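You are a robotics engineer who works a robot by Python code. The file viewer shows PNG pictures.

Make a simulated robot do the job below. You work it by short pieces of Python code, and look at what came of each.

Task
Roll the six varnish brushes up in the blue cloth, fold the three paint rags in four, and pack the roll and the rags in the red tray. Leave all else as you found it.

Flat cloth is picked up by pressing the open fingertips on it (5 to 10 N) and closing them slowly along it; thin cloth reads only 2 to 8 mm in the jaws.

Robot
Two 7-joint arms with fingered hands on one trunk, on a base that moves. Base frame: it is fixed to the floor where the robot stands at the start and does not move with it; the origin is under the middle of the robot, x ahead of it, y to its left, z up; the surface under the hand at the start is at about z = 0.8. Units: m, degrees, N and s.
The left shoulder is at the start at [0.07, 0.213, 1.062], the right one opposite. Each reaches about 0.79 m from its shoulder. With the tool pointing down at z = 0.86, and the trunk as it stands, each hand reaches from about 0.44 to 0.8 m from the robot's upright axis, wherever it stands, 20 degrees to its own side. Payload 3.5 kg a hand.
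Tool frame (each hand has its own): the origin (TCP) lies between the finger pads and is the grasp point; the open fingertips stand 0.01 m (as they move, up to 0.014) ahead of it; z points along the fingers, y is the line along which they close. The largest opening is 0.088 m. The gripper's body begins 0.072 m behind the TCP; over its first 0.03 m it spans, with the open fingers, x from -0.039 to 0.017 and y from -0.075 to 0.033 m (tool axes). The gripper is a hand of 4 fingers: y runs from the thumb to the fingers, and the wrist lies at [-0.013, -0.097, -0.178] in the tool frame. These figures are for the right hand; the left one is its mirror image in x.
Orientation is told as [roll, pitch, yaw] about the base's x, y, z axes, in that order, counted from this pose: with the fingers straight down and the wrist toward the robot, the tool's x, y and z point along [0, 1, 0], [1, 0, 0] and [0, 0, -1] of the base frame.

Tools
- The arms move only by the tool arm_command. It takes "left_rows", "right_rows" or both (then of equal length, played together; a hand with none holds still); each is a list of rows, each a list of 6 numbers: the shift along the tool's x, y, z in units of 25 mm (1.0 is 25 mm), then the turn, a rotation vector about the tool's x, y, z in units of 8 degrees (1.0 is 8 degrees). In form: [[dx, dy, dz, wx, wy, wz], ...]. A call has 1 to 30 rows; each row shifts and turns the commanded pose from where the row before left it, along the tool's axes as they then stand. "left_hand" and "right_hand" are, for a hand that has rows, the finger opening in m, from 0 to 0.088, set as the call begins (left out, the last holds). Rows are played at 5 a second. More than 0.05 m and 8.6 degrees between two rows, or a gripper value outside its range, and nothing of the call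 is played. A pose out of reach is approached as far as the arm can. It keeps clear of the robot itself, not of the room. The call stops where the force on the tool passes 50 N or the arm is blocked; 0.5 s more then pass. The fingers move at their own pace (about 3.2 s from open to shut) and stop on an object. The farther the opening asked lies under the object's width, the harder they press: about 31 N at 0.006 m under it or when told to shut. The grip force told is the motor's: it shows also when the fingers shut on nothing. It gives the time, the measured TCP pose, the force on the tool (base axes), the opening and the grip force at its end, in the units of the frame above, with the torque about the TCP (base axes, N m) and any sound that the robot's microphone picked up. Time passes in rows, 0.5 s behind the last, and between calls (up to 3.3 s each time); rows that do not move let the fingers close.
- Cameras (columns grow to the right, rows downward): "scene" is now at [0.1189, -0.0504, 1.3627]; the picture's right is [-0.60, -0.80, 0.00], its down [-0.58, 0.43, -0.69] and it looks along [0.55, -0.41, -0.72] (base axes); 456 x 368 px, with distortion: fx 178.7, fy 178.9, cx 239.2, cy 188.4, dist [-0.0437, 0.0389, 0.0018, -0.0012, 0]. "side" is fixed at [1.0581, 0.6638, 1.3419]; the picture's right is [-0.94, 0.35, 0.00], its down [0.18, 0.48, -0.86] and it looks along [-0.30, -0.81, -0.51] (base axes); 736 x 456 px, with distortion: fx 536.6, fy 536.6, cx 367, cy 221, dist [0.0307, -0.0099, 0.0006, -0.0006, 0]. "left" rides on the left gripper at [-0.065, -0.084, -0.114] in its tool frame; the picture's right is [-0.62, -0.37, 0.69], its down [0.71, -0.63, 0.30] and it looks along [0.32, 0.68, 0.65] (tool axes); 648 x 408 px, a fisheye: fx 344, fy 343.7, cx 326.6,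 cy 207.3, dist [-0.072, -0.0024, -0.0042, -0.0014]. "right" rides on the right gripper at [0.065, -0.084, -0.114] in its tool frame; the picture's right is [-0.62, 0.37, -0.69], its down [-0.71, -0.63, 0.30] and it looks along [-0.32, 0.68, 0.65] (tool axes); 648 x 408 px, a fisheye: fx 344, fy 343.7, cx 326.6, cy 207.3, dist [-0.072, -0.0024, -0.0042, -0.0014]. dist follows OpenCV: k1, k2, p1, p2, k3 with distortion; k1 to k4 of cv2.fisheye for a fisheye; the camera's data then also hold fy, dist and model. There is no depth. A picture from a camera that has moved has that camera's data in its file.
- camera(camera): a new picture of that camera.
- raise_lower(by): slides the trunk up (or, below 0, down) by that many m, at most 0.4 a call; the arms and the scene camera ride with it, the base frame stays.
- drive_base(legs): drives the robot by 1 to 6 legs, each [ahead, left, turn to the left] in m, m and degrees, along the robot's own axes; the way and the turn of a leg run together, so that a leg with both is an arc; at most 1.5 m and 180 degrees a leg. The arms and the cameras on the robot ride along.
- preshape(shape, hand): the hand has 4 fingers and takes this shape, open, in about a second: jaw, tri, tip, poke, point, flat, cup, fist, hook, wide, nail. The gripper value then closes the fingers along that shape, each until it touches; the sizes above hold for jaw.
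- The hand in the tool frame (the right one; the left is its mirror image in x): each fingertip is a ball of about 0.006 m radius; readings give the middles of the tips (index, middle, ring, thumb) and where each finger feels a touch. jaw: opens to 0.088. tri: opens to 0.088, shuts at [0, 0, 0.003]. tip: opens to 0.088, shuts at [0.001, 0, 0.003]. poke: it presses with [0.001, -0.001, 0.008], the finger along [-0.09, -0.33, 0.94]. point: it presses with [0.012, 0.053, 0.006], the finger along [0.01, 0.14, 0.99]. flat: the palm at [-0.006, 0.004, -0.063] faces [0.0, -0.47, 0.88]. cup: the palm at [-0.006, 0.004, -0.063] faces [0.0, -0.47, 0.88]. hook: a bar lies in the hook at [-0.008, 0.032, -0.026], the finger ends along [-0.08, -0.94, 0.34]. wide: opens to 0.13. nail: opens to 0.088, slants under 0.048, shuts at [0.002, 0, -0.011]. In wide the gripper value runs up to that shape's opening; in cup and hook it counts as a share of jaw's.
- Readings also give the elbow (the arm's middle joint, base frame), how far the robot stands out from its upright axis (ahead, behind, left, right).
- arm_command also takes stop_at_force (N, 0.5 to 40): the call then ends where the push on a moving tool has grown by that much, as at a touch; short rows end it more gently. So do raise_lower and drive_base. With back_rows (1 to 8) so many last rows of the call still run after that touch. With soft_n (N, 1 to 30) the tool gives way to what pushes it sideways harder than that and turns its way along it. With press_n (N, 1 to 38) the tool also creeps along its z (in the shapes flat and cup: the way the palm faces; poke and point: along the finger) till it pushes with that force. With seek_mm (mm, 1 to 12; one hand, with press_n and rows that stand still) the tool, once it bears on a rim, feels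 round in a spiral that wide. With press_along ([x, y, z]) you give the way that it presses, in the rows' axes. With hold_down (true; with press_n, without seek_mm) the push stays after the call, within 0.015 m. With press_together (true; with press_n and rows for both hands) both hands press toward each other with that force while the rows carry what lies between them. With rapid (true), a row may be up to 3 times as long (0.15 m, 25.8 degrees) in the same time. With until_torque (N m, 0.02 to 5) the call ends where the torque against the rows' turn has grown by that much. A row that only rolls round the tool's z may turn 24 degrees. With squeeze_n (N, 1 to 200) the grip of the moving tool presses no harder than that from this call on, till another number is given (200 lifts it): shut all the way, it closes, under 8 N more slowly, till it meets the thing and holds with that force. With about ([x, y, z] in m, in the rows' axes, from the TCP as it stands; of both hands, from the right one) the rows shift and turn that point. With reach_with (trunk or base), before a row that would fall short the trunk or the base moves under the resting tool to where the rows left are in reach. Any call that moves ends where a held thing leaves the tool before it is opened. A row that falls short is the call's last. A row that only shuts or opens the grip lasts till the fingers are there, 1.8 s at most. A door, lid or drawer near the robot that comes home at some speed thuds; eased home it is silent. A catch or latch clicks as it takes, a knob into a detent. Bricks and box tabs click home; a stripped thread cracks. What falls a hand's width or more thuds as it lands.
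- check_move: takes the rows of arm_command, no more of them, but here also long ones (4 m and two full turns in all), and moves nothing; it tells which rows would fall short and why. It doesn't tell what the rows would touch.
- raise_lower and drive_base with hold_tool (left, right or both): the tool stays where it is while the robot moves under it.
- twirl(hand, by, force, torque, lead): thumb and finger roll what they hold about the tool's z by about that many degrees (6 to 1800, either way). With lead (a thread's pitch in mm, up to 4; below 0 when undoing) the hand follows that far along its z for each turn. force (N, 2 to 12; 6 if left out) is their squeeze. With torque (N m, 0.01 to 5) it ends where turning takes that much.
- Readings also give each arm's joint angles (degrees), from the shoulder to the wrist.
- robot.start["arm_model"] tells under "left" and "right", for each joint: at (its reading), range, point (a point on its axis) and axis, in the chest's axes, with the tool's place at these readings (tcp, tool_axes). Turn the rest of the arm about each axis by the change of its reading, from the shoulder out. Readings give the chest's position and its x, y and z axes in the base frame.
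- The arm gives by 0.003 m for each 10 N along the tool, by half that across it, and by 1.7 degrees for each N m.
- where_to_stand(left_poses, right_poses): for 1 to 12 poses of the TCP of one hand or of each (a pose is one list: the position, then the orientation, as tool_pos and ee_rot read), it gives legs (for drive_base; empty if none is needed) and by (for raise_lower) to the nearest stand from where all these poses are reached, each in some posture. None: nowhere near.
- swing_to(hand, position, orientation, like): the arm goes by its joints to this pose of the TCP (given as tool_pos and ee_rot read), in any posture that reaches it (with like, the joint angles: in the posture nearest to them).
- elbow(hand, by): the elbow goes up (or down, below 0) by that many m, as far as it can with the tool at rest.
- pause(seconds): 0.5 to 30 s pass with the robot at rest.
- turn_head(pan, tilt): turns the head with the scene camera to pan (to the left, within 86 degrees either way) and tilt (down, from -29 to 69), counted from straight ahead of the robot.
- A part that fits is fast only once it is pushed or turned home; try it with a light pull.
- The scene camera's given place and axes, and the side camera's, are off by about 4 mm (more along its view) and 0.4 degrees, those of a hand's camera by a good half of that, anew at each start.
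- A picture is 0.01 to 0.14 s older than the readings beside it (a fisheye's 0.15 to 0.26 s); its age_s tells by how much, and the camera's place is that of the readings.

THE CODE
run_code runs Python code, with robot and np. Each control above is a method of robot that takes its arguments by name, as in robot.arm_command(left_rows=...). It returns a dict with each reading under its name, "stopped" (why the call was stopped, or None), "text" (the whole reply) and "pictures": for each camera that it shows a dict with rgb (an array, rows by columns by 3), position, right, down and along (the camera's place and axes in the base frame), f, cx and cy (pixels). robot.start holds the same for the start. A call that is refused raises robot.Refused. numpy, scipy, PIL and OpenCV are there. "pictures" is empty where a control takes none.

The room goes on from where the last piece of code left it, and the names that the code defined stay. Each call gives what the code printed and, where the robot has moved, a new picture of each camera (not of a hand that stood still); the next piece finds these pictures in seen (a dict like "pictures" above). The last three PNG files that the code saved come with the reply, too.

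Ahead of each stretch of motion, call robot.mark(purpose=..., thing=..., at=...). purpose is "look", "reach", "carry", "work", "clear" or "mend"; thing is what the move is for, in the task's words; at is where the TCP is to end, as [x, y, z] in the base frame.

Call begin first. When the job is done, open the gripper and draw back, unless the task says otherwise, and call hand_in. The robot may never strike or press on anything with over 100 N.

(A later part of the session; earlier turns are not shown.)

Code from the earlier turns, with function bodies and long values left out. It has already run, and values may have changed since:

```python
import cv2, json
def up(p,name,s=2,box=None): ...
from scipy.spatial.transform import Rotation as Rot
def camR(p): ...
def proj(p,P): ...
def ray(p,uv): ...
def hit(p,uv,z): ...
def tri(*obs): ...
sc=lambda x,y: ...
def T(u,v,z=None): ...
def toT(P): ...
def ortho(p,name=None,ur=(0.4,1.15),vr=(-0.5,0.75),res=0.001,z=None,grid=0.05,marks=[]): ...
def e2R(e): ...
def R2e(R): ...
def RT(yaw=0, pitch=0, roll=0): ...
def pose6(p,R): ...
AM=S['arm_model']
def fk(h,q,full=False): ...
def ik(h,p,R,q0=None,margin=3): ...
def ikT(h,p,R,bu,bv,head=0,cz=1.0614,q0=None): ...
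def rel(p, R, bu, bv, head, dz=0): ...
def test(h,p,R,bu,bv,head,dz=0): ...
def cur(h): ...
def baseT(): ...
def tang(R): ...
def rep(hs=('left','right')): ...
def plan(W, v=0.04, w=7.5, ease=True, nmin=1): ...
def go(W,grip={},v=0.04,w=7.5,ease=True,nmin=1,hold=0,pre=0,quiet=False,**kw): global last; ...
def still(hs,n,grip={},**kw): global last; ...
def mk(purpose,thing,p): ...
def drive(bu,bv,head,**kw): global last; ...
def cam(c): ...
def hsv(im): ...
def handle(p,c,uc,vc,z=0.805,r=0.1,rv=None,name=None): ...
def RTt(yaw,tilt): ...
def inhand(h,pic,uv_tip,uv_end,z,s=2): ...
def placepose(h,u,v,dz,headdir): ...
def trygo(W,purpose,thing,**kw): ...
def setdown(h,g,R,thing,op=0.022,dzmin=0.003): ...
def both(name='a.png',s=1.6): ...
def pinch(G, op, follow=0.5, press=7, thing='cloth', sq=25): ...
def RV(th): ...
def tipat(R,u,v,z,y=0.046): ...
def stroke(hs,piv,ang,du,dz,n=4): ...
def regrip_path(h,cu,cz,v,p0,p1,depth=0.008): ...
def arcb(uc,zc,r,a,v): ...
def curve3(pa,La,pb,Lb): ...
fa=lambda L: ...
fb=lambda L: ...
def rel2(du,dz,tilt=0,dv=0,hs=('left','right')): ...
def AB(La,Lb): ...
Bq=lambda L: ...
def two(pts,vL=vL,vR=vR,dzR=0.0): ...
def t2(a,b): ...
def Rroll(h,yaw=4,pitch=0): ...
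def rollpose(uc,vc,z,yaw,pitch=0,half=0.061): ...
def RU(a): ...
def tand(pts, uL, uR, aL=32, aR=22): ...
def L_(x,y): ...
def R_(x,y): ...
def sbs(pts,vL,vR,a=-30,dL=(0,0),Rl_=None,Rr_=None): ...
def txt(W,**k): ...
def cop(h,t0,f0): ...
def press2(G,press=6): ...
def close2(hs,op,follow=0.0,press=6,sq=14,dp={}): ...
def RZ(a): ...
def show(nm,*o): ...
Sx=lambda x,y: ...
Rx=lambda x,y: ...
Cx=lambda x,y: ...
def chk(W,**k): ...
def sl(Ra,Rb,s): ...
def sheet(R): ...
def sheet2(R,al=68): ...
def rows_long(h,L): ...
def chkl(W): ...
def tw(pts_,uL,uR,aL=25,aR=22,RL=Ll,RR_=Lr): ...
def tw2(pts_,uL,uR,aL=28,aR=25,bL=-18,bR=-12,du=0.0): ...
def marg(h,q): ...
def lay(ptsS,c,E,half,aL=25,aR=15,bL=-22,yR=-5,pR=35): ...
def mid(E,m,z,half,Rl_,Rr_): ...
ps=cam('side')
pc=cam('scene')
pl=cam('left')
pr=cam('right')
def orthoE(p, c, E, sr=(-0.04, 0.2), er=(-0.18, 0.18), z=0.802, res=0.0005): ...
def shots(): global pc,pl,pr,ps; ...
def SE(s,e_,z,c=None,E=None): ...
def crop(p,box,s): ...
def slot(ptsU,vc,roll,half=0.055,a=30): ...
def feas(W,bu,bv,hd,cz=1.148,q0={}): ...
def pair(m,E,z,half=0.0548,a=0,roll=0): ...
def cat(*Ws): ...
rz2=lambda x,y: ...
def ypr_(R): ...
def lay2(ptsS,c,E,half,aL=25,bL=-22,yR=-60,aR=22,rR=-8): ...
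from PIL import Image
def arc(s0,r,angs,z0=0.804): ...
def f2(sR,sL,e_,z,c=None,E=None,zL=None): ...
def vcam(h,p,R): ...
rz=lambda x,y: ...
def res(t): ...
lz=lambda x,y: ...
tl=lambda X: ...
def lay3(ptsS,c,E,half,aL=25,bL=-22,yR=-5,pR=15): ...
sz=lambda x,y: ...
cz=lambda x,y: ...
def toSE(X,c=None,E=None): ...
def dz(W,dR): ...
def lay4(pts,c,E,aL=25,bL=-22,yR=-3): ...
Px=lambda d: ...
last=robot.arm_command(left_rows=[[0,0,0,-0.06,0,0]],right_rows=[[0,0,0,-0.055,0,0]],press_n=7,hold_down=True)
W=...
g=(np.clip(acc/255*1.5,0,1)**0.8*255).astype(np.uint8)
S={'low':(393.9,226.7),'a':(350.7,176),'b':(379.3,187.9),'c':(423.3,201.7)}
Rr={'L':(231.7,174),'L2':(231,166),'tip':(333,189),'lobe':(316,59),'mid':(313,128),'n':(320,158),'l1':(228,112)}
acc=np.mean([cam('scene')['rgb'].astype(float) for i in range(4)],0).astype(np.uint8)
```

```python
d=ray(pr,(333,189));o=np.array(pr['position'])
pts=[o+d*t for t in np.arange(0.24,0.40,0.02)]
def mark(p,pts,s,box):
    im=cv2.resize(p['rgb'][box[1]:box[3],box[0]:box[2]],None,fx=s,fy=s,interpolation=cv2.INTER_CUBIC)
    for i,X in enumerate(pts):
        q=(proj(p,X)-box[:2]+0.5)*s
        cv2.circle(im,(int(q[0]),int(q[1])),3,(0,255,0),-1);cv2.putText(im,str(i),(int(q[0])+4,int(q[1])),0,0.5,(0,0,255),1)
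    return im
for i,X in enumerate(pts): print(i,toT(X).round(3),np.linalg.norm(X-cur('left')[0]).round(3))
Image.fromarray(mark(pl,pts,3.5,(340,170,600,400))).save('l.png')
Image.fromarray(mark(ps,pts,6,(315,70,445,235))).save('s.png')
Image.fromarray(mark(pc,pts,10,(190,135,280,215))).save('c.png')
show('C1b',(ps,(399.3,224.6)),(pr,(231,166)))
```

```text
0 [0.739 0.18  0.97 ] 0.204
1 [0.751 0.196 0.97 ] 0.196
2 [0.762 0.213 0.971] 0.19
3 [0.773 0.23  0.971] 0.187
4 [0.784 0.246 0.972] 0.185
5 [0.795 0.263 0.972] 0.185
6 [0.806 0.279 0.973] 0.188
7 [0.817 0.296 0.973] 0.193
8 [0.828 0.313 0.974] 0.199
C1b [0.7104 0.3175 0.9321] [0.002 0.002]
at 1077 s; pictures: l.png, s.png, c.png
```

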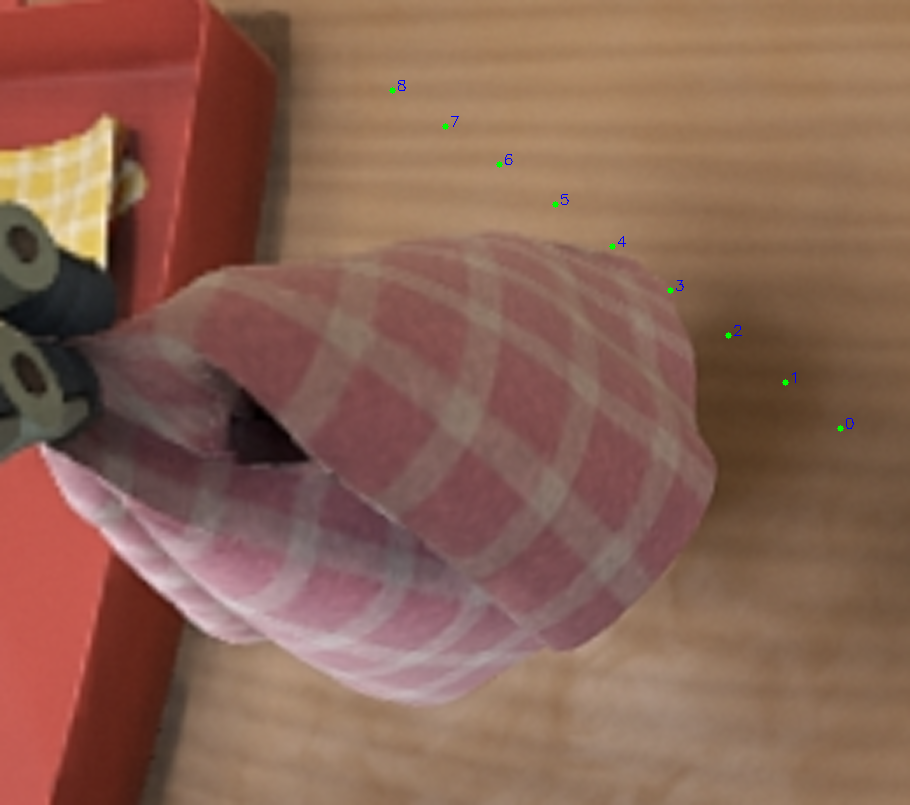

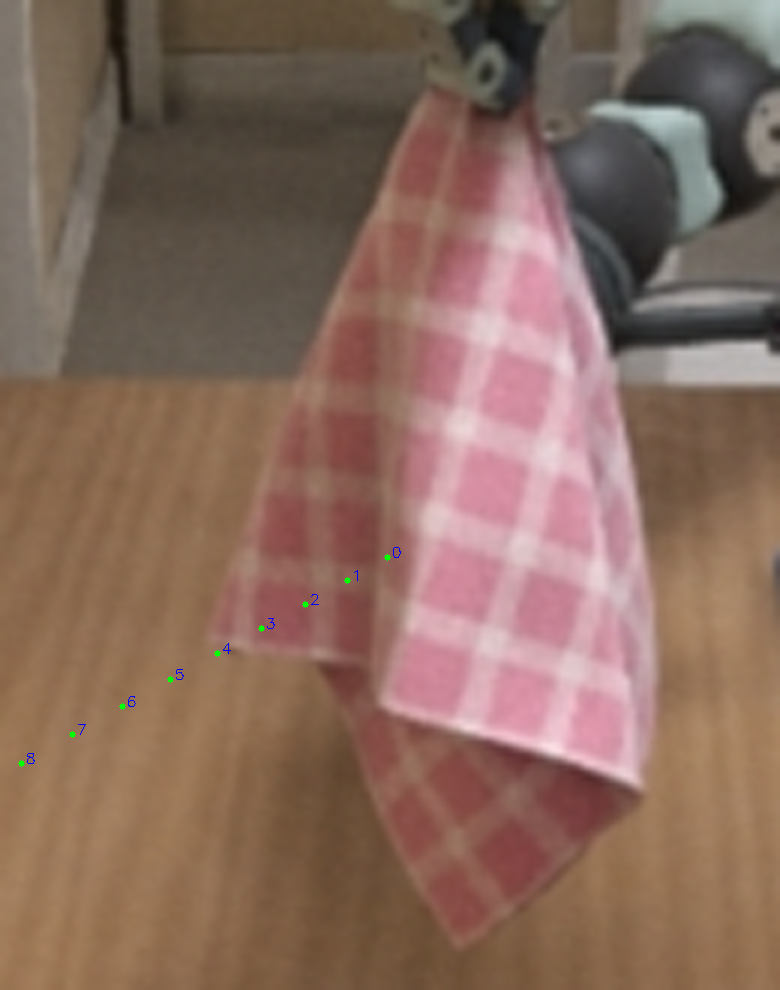

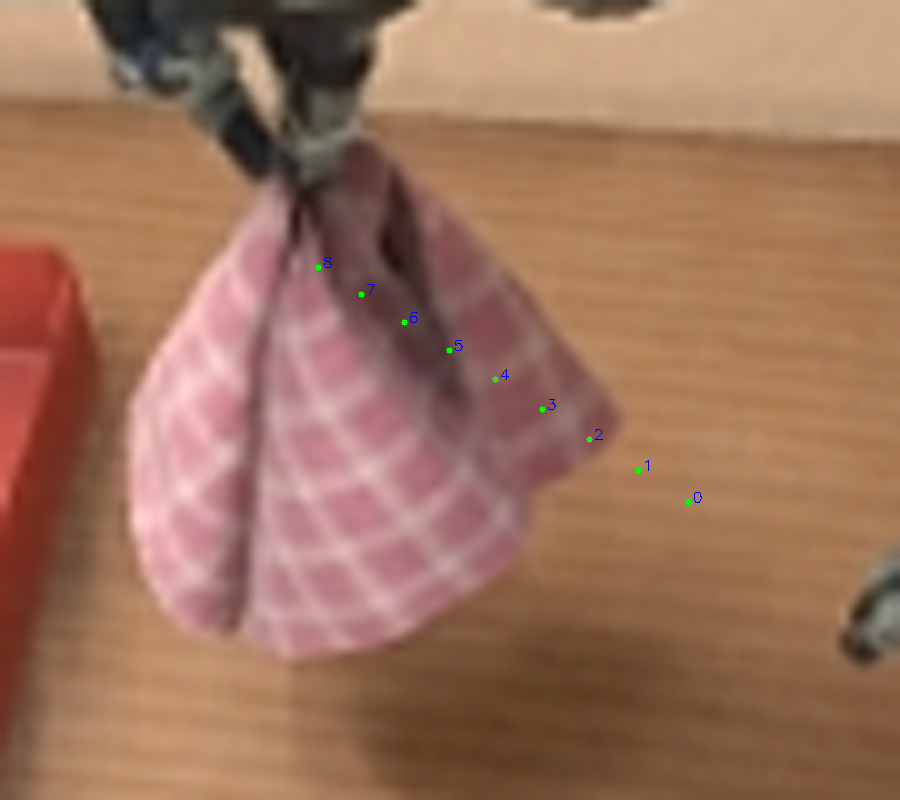

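```python
pr0=pr;pl0=pl;ps0=ps;pc0=pc
show('lobe1',(pr,(316,59)),(pl,(543,305)))
show('lobe1',(pr,(316,59)),(pc,(252,177)))
q0=np.array(last['right_joint angles'],float)
bu,bv,hd=baseT();cz=last['chest position'][2]
for dzz in (0,0.08,0.16):
  for yaw in (-45,-34,-20):
    for roll in (90,105,120):
        q,e=ikT('right',T(0.775,0.235,0.98+dzz),RT(yaw,0,roll),bu,bv,hd,cz,q0)
        print(dzz,yaw,roll,np.round(e,4),np.round(q).astype(int))
print([ (j['range']) for j in robot.start['arm_model']['right']['joints']] if 'joints' in robot.start['arm_model']['right'] else robot.start['arm_model']['right'].keys())
```

```text
lobe1 [0.7032 0.2142 1.0457] [0.0186 0.0186]
lobe1 [0.6921 0.2088 1.0491] [0.0121 0.0121]
0 -45 90 0.0021 [ 36  15  94 112 -81  38 -92]
0 -45 105 0.0013 [ 35  14  90 102 -81  23 -74]
0 -45 120 0.0013 [ 31   9  94  88 -81   7 -58]
0 -34 90 0.0014 [ 55  26  75 115 -73  44 -66]
0 -34 105 0.001 [ 47  23  78 105 -76  27 -58]
0 -34 120 0.0011 [ 39  17  84  91 -78  10 -46]
0 -20 90 0.0009 [ 67  37  68 115 -51  34 -39]
0 -20 105 0.0007 [ 56  32  73 106 -62  20 -38]
0 -20 120 0.0011 [ 45  24  80  93 -68   6 -31]
0.08 -45 90 0.0046 [116   4  35 125 -38  97  20]
0.08 -45 105 0.0018 [ 39  12  98 114 -81  31 -89]
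0.08 -45 120 0.0012 [ 37  10  96 103 -81  15 -71]
0.08 -34 90 0.0021 [ 66  26  77 124 -77  57 -72]
0.08 -34 105 0.0012 [ 56  24  80 117 -79  38 -66]
0.08 -34 120 0.0009 [ 49  19  83 106 -80  21 -56]
0.08 -20 90 0.0015 [ 81  40  68 124 -41  45 -30]
0.08 -20 105 0.0008 [ 68  35  72 117 -60  31 -38]
0.08 -20 120 0.0008 [ 56  28  78 107 -68  18 -36]
0.16 -45 90 0.004 [112  19  55 128 -42  94  -8]
0.16 -45 105 0.0028 [  41    6  108  122  -81   39 -105]
0.16 -45 120 0.0015 [ 43   8 101 113 -81  24 -83]
0.16 -34 90 0.0181 [ 89  29  71 129 -64  74 -50]
0.16 -34 105 0.0019 [ 66  23  84 124 -81  51 -72]
0.16 -34 120 0.0011 [ 58  19  87 116 -81  33 -64]
0.16 -20 90 0.0037 [ 98  43  73 129 -16  51  -4]
0.16 -20 105 0.0013 [ 81  37  73 124 -52  43 -30]
0.16 -20 120 0.0008 [ 68  30  78 117 -66  30 -36]
dict_keys(['at', 'range', 'point', 'axis', 'slides', 'tcp', 'tool_axes'])
at 1077 s; pictures: none, as the robot has not moved
```

```python
print([k for k in last.keys()])
print(toT(last['right_elbow']) if 'right_elbow' in last else None)
```

```text
['stopped', 'text', 't', 'left_tool_pos', 'left_ee_rot', 'left_contact_force', 'left_torque', 'left_finger_gap', 'left_gripper_force', 'left_shape', 'left_fingertips', 'left_joint angles', 'left_elbow', 'right_tool_pos', 'right_ee_rot', 'right_contact_force', 'right_torque', 'right_finger_gap', 'right_gripper_force', 'right_shape', 'right_fingertips', 'right_joint angles', 'right_elbow', "left joints allow a turn about the tool's z of", "right joints allow a turn about the tool's z of", 'trunk travel left (down, up)', 'robot x, y, heading', 'stands out', 'chest position', 'chest axes', 'head pan, tilt', 'stops so far', 'pictures']
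[ 0.4968 -0.255   1.1459]
at 1077 s; pictures: none, as the robot has not moved
```

```python
def armpts(h,q,bu,bv,hd,cz):
    Rb=Rot.from_euler('z',-21.5+hd,degrees=True).as_matrix();c=T(bu,bv,cz)
    pts=fk(h,q,True)[2]
    return [toT(Rb@p+c).round(3) for p in pts]
print(armpts('right',q0,bu,bv,hd,cz)[3],AM['right']['range'])
Rg=RT(-30,0,110);Pg=T(0.775,0.235,1.08)
seq=[(T(0.70,0.10,0.97),RT(40,45,45)),(T(0.71,0.12,1.01),RT(5,20,80)),(Pg-0.08*Rg[:,2],Rg),(Pg,Rg)]
seq=[(T(0.71,0.115,0.99),sl(cur('right')[1],Rg,0.5)),(Pg-0.08*Rg[:,2],Rg),(Pg,Rg)]
q=q0
for p,R in seq:
    q,e=ikT('right',p,R,bu,bv,hd,cz,q);a=armpts('right',q,bu,bv,hd,cz);print(toT(p).round(3),round(e,3),q.round().astype(int),'elbow',a[3],'wrist',a[5])
W={'left':[(T(0.72,0.29,1.19),RT(45,0,-5)),(T(0.72,0.29,1.24),RT(45,0,-5))],'right':seq[:2]}
print(chk(W))
print(chkl({'right':seq,'left':W['left']+W['left'][-1:]}))
```

```text
[ 0.494 -0.252  1.147] [[-66.0, 170.0], [-23.0, 147.0], [-147.0, 147.0], [2.0, 144.0], [-84.0, 84.0], [-115.0, 115.0], [-172.0, 172.0]]
[0.71  0.115 0.99 ] 0.001 [ 74  60  52 114 -58 -14 -59] elbow [ 0.491 -0.246  1.087] wrist [ 0.62  -0.06   0.942]
[0.737 0.17  1.053] 0.001 [ 57  38  70 127 -81  25 -58] elbow [ 0.537 -0.164  1.005] wrist [0.572 0.077 0.98 ]
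[0.775 0.235 1.08 ] 0.0 [ 61  26  77 117 -77  35 -56] elbow [ 0.575 -0.105  1.008] wrist [0.61  0.142 1.007]
(True, '')
(True, '')
at 1077 s; pictures: scene, side
```

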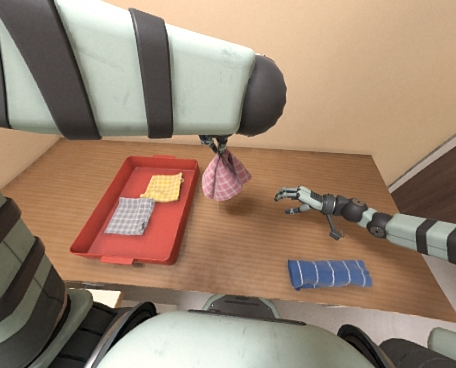

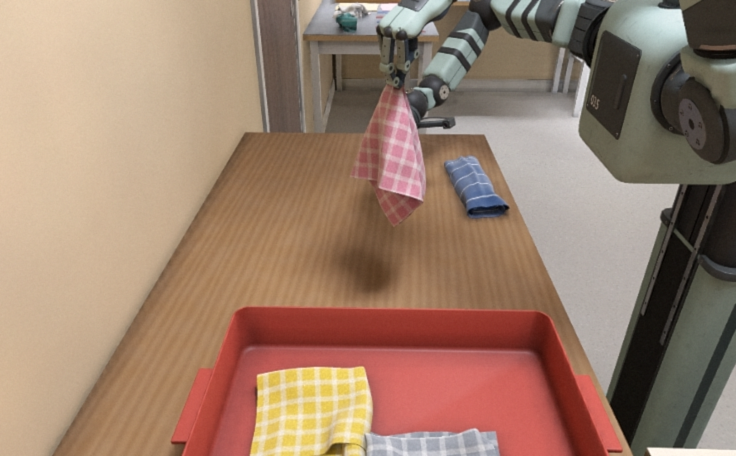

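```python
if trygo(W,'mend','pink paint rag',grip={'right':0.045},v=0.025,w=7):
    shots();up(ps,'side.png',3,(280,0,560,240));up(pc,'scene.png',5,(150,90,330,240));up(pr,'r.png',2)
```

```text
L t 1081.3 uvz [0.719  0.2892 1.2404] ypr [45.  -0.  -5.1] F [-0.8, -0.6, -1.4] gap 0.0 grip 13.9 q [170, -6, 46, 88, 74, -48, 22] {}
R t 1081.3 uvz [0.7371 0.1698 1.0517] ypr [-29.8  -0.2 109.8] F [1.3, 2.6, -2.0] gap 0.0448 grip 0.1 q [48, 39, 81, 129, -74, 23, -61] {}
at 1082 s; pictures: scene, right, left, side, side.png, scene.png, r.png
```

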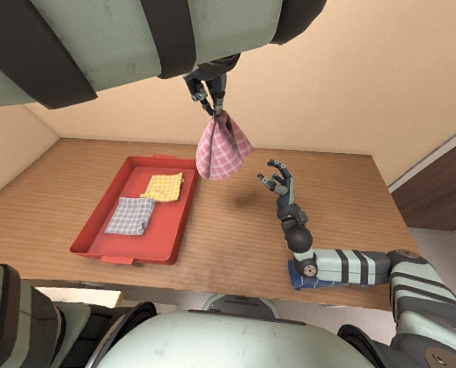

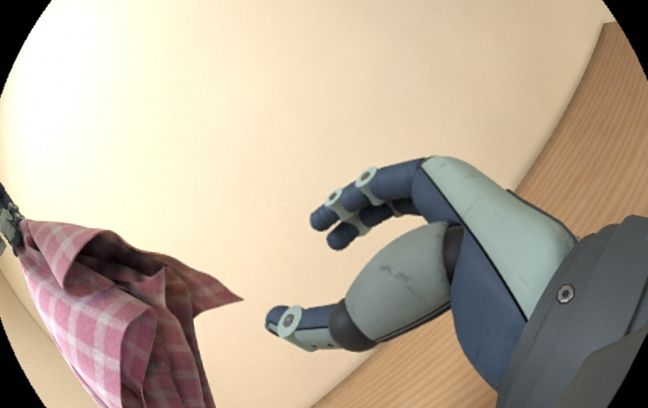

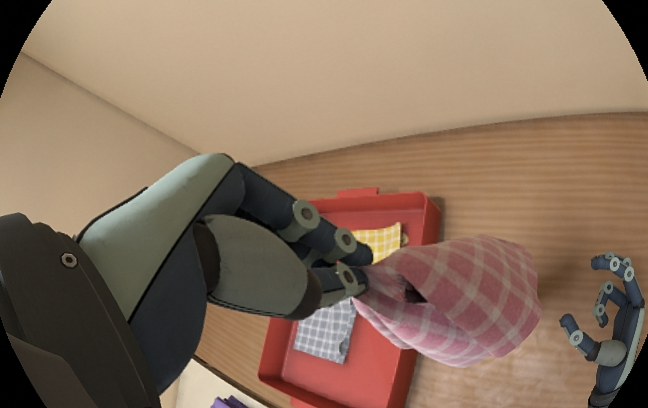

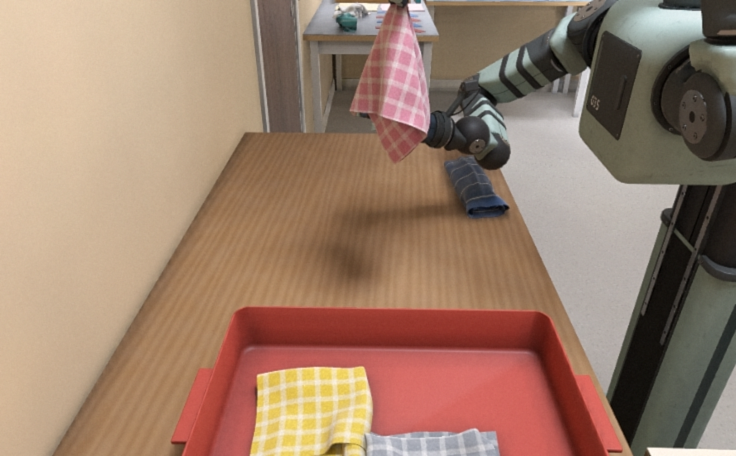

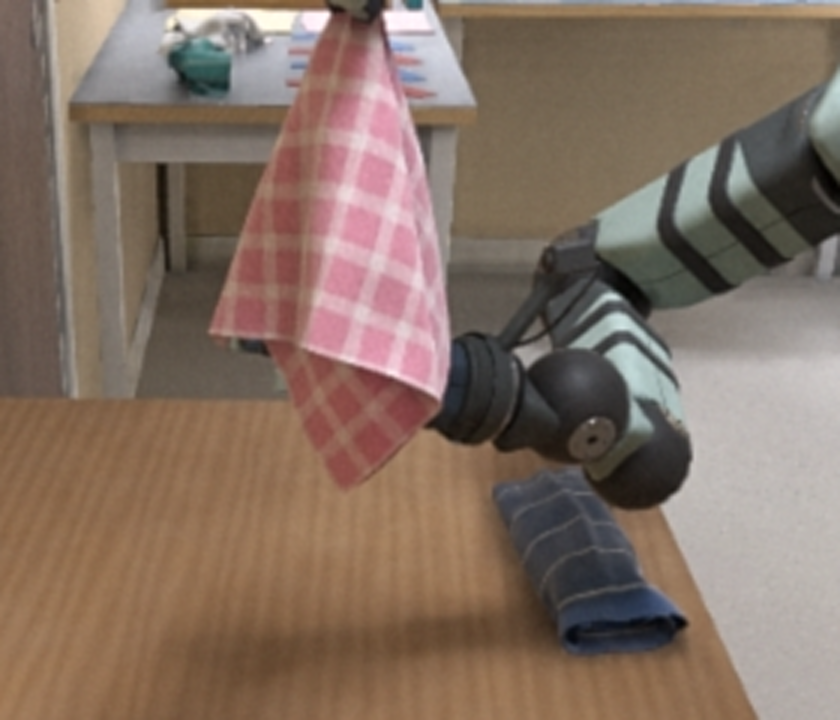

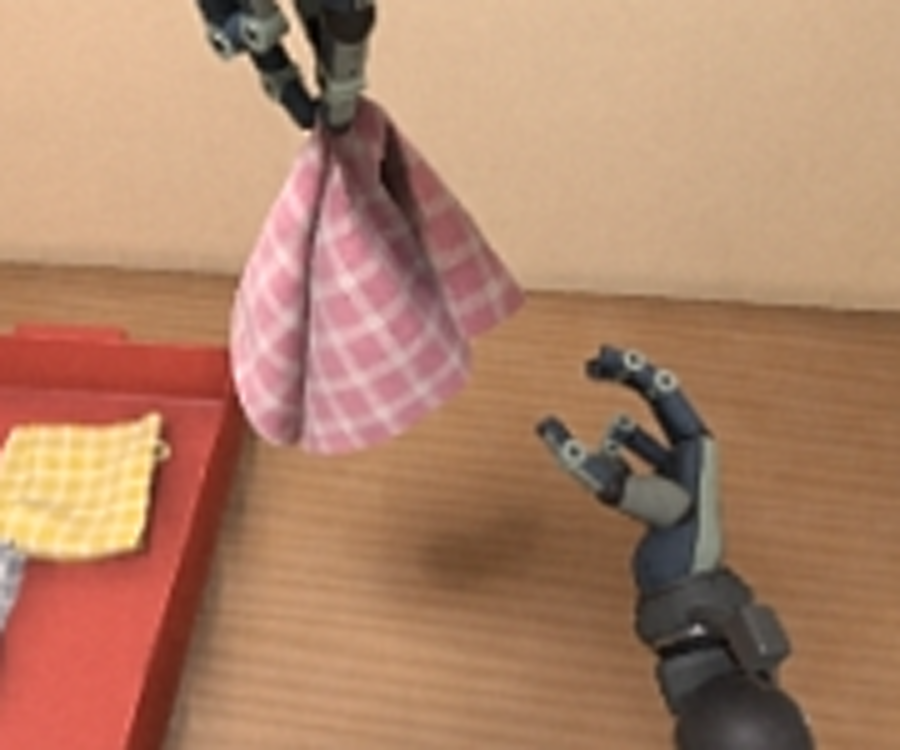

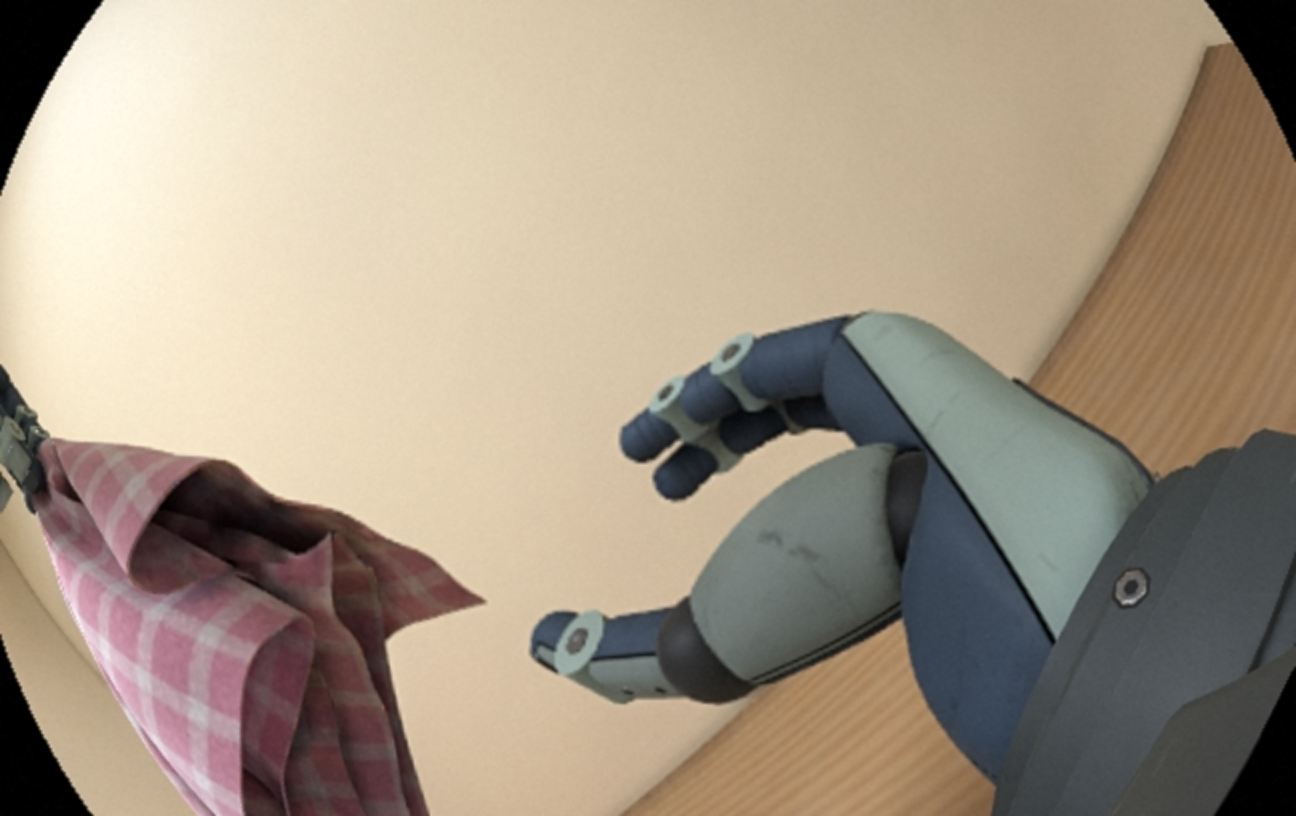

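```python
sh=cur('left')[0]-T(0.7202,0.2906,1.1396)
def shifted(p,sh): d=dict(p);d['position']=np.array(p['position'])+sh;return d
prs=shifted(pr0,sh);pss=shifted(ps0,sh)
C2=show('C2',(pr,(242.5,300.3)),(prs,(333,189)))
print(np.linalg.norm(C2-cur('left')[0]),proj(ps,C2),proj(pl,C2),proj(pc,C2))
p,R=cur('right');print('tool',R.T@(C2-p))
acc=np.mean([cam('right')['rgb'].astype(float) for i in range(4)],0)
g=(np.clip(acc/255*1.6,0,1)**0.8*255).astype(np.uint8)
up(g,'r.png',6,(50,210,260,400))
g=(np.clip(pr0['rgb']/255*1.5,0,1)**0.8*255).astype(np.uint8)
up(g,'r0.png',9,(290,50,380,200))
```

```text
C2 [0.7747 0.2336 1.0699] [0.0024 0.0024]
0.1877753560672038 [356.2174 115.6546] [526.642  250.0337] [243.2186 153.256 ]
tool [-0.0079  0.0009  0.0759]
at 1083 s; pictures: r.png, r0.png
```

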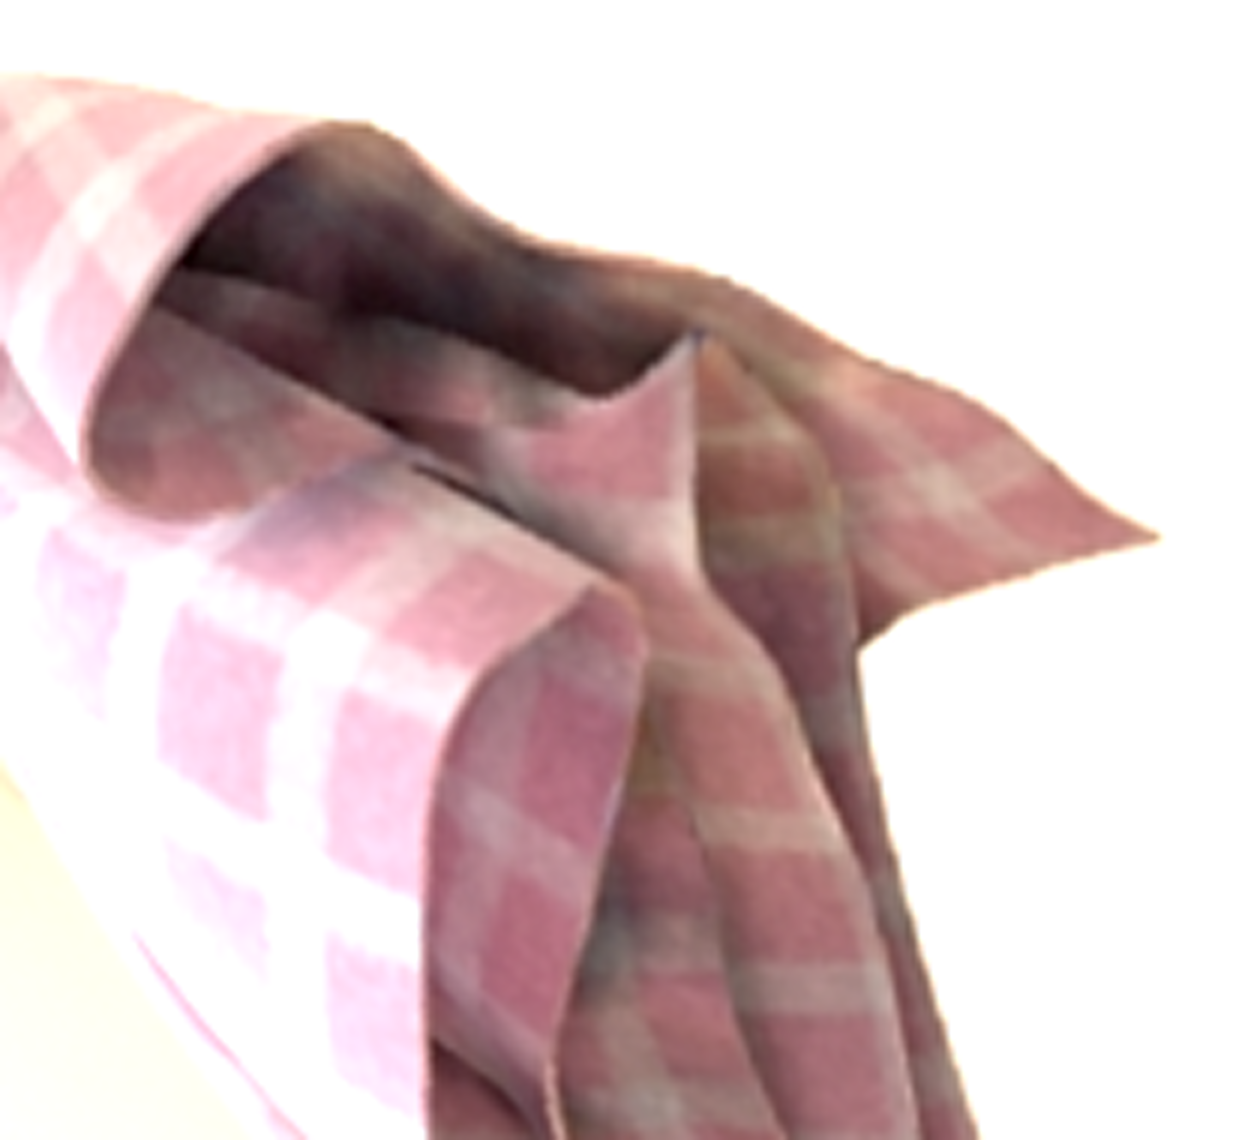

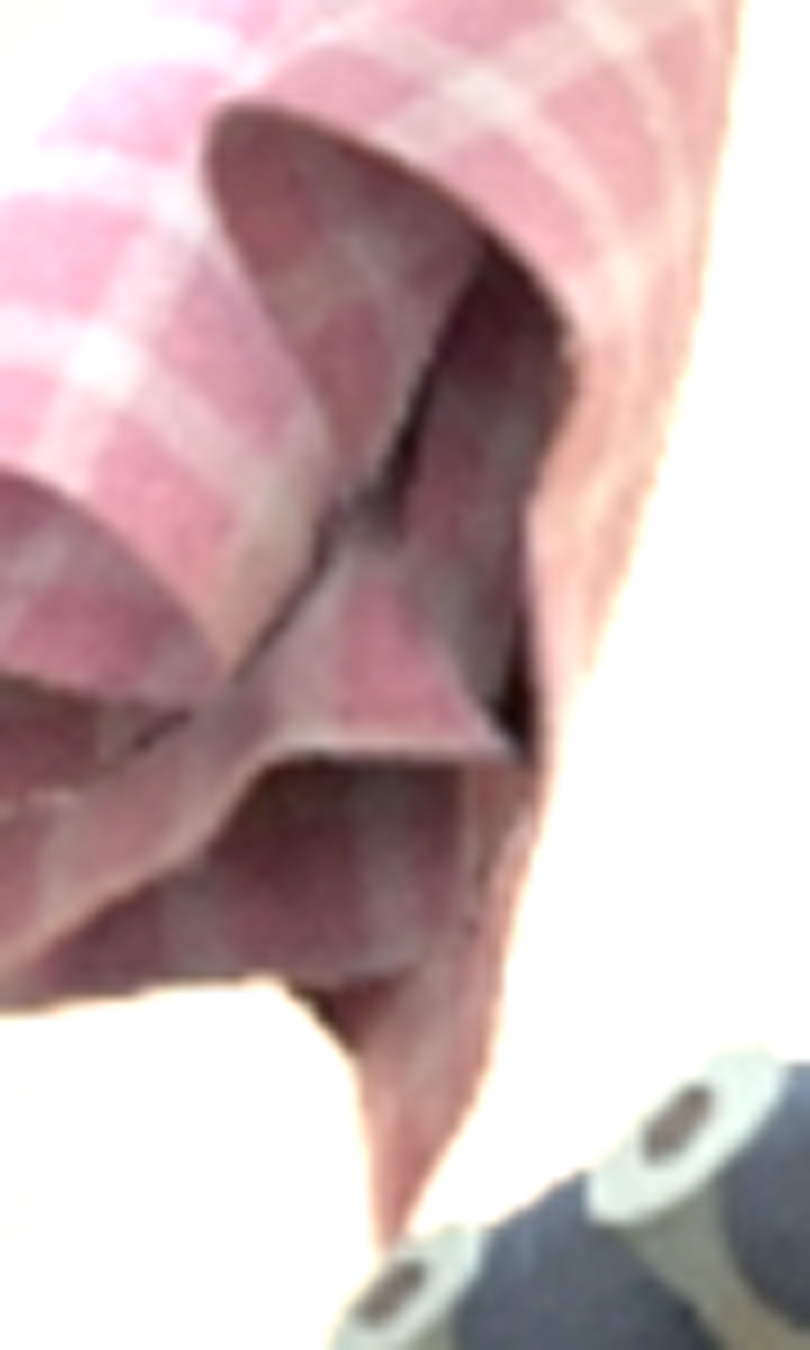

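```python
cv_=lambda L,s,o:[((x+.5)/s-.5+o[0],(y+.5)/s-.5+o[1]) for x,y in L]
A1=cv_([(1160,538),(1080,490),(1000,415),(900,368),(725,278)],6,(50,210));A2=cv_([(1160,538),(1080,558),(1000,578),(900,615),(860,650)],6,(50,210))
B1=cv_([(385,1275),(430,1180),(485,1090),(505,940),(545,800),(535,600)],9,(290,50));B2=cv_([(385,1275),(370,1170),(358,1060),(320,1010),(285,985)],9,(290,50))
p,R=cur('right')
C2=show('C2',(pr,A1[0]),(prs,B1[0]));print(R.T@(C2-p))
for A,B in ((A1,B1),(A2,B2)):
    c=curve3(pr,A,prs,B);print(c.round(4))
    print(np.array([R.T@(T(*x[:3])-p) for x in c]).round(4))
print('inner point');X=show('in',(pr,cv_([(700,332)],6,(50,210))[0]),(prs,cv_([(522,755)],9,(290,50))[0]));print(R.T@(X-p))
print(last['right_fingertips'])
```

```text
C2 [0.776  0.2339 1.069 ] [0.0013 0.0013]
[-0.0091  0.0018  0.0765]
[[0.776  0.2339 1.069  0.0013]
 [0.7747 0.2339 1.0777 0.0001]
 [0.7695 0.2278 1.0885 0.    ]
 [0.7611 0.224  1.0989 0.0001]
 [0.7494 0.2191 1.1157 0.0003]]
[[-0.0091  0.0018  0.0765]
 [-0.0008  0.0007  0.0788]
 [ 0.0121 -0.0008  0.075 ]
 [ 0.0244 -0.0063  0.0716]
 [ 0.0436 -0.014   0.0677]]
[[0.776  0.2339 1.069  0.0013]
 [0.7828 0.2485 1.0736 0.    ]
 [0.782  0.2576 1.08   0.0001]
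 [0.7857 0.2758 1.0883 0.0002]
 [0.7965 0.2963 1.0912 0.    ]]
[[-0.0091  0.0018  0.0765]
 [-0.0102  0.0004  0.0931]
 [-0.0068 -0.0047  0.1023]
 [-0.005  -0.0107  0.1217]
 [-0.0101 -0.0115  0.1445]]
inner point
in [0.7513 0.2282 1.1172] [0.0007 0.0007]
[ 0.042  -0.0169  0.0766]
[[0.0067, 0.0289, 0.0031], [-0.0073, 0.0281, 0.0036], [-0.0215, -0.0062, -0.0464], [0.0, -0.0293, 0.0028]]
at 1083 s; pictures: none, as the robot has not moved
```

```python
p,R=cur('right');G=p+R@np.array([0.005,-0.003,0.087])
if trygo({'right':[(G,R)]},'mend','pink paint rag',grip={'right':0.036},v=0.018):
    shots();up(pr,'r.png',3,(150,120,450,400));up(pl,'l.png',4,(440,190,620,380));up(ps,'side.png',4,(300,40,480,180))
```

```text
R t 1084.7 uvz [0.7749 0.2398 1.0859] ypr [-29.9  -0.1 109.8] F [1.4, 2.3, -1.4] gap 0.0352 grip 0.1 q [51, 25, 89, 119, -68, 33, -62] {}
at 1085 s; pictures: scene, right, side, r.png, l.png, side.png
```

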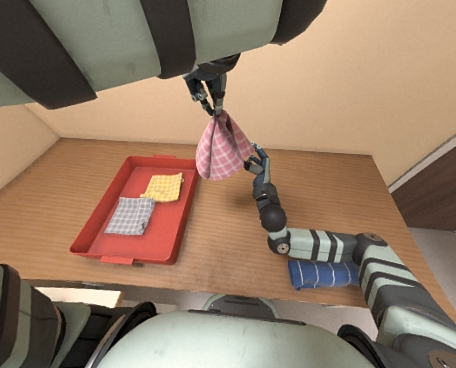

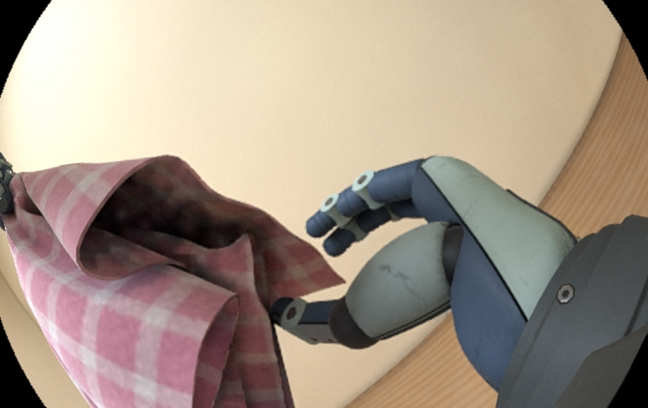

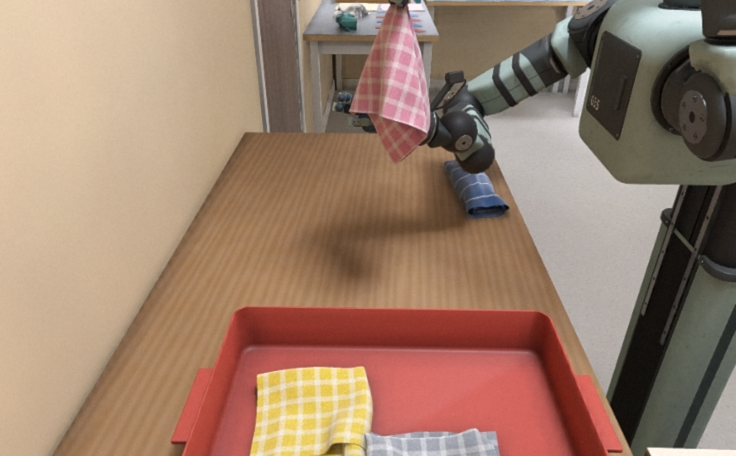

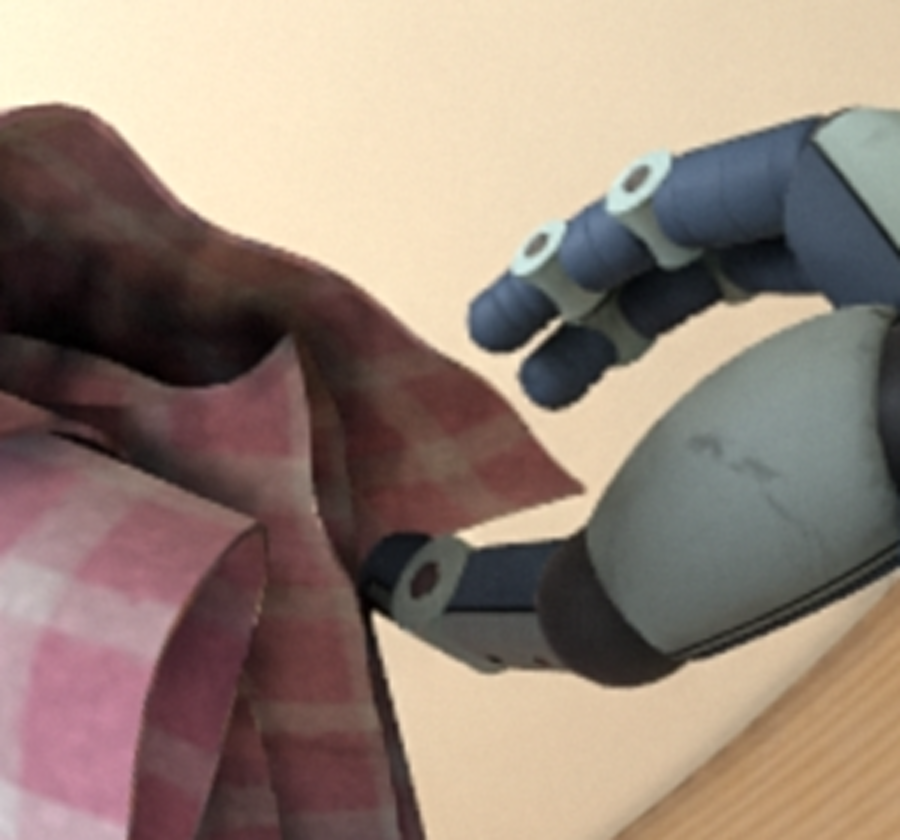

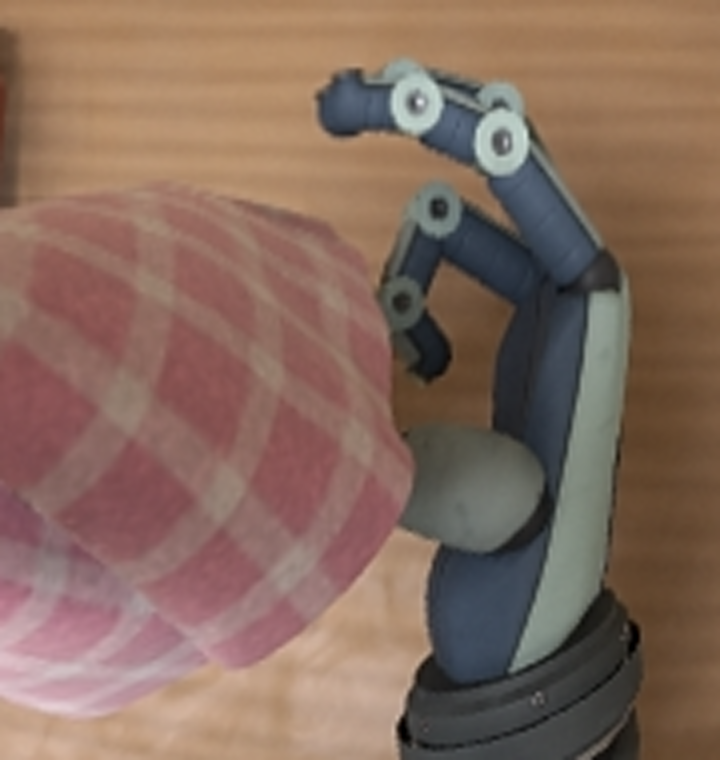

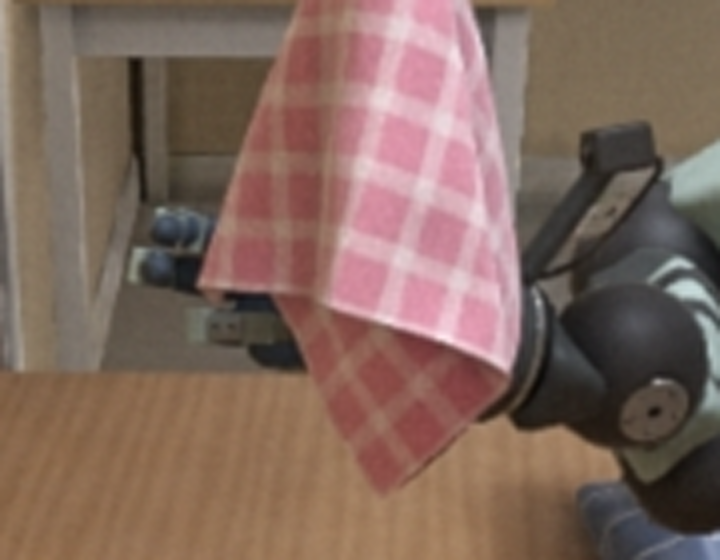

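```python
mk('mend','pink paint rag',cur('right')[0]);still(['right'],7,grip={'right':0},squeeze_n=14)
print(last['right_fingertips'])
shots();up(pr,'r.png',3,(150,120,450,400));up(pl,'l.png',4,(440,190,620,380))
```

```text
R t 1089.0 uvz [0.7745 0.2405 1.0859] ypr [-29.8  -0.1 109.8] F [1.4, 2.7, -1.9] gap 0.0 grip 14.0 q [51, 25, 89, 119, -68, 33, -63] {}
[[0.0078, 0.0001, 0.0031], [-0.007, -0.0016, 0.0026], [-0.0219, -0.0041, -0.0547], [0.0006, -0.0066, 0.0031]]
at 1089 s; pictures: scene, right, side, r.png, l.png
```

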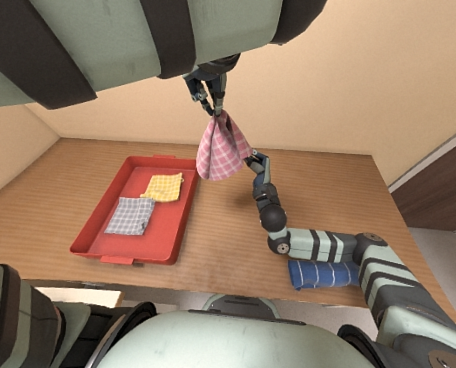

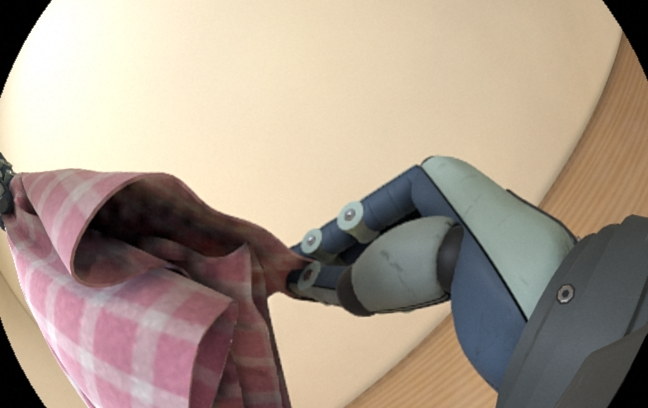

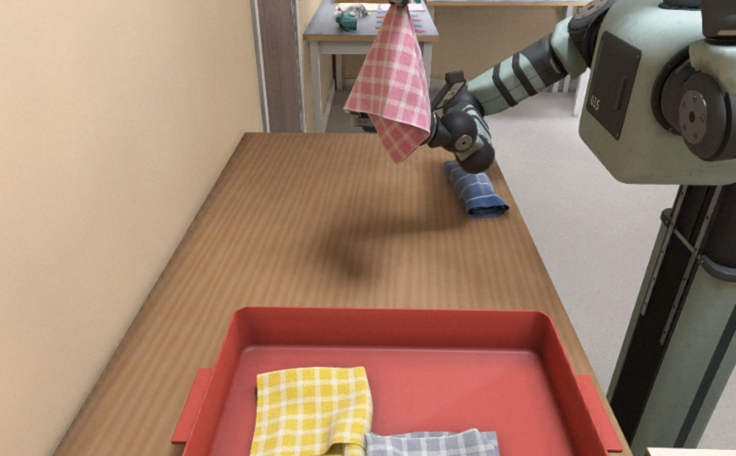

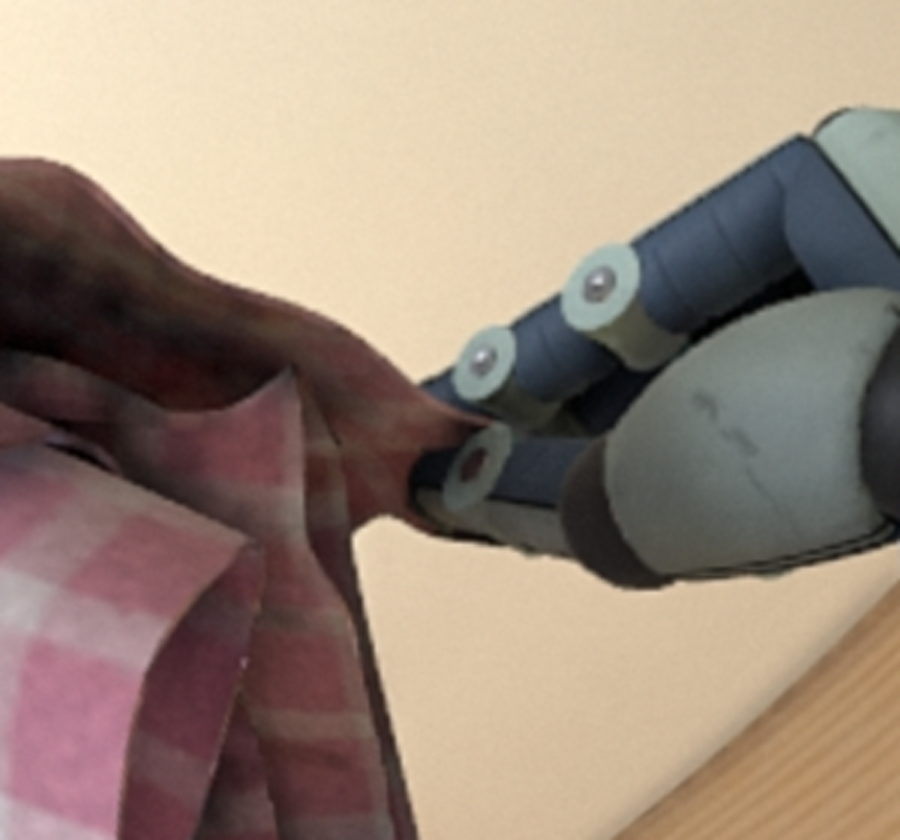

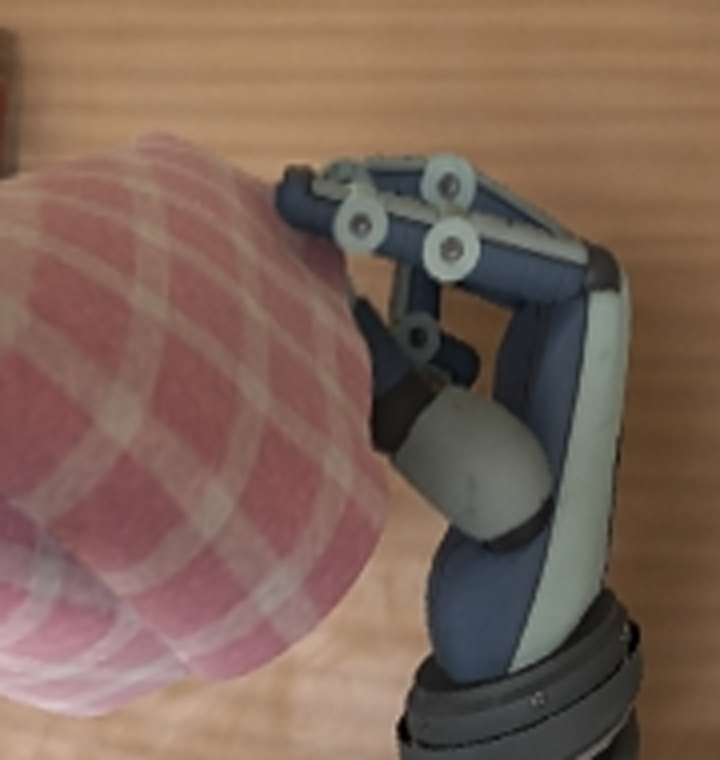

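```python
W={'right':[(T(0.765,0.20,1.15),RT(-25,0,70)),(T(0.745,0.17,1.23),RT(-15,0,30)),(T(0.73,0.165,1.29),RT(-10,5,-5))],
   'left':[(T(0.73,0.32,1.23),RT(20,0,-12)),(T(0.73,0.32,1.22),RT(-5,0,-22)),(T(0.73,0.30,1.21),RT(-15,0,-30))]}
print([np.linalg.norm(a[0]-b[0]).round(3) for a,b in zip(W['right'],W['left'])])
print(chk(W,v=0.025,w=7))
```

```text
[np.float64(0.148), np.float64(0.151), np.float64(0.157)]
(True, '')
at 1089 s; pictures: scene, side
```

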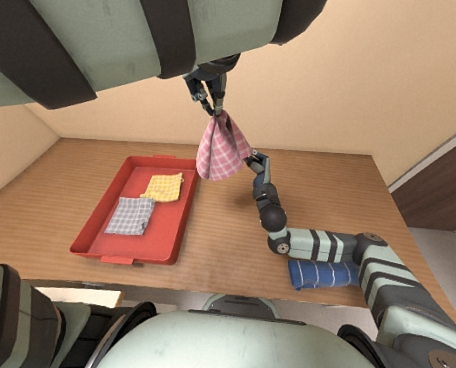

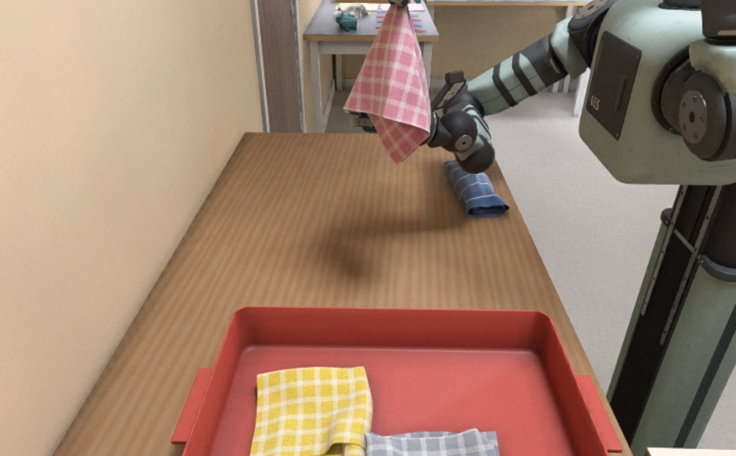

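```python
trygo(W,'mend','pink paint rag',v=0.025,w=7)
print(last['right_fingertips'],last['chest position'])
```

```text
R t 1094.0 uvz [0.7296 0.1655 1.2896] ypr [-10.3   5.3  -4.9] F [-0.1, 1.8, -0.6] gap 0.0 grip 13.8 q [167, -3, 57, 78, 77, -39, -14] {}
L t 1094.0 uvz [0.7301 0.3003 1.2103] ypr [-14.7  -0.2 -29.6] F [-0.4, 0.3, -0.9] gap 0.0 grip 13.8 q [149, 46, 68, 108, 49, -28, -13] {}
[[0.0093, 0.0025, 0.0028], [-0.0083, -0.0053, 0.0009], [-0.0202, -0.003, -0.0564], [0.0024, -0.0059, 0.0032]] [0.3307, 0.0957, 1.1473]
at 1094 s; pictures: scene, right, left, side
```

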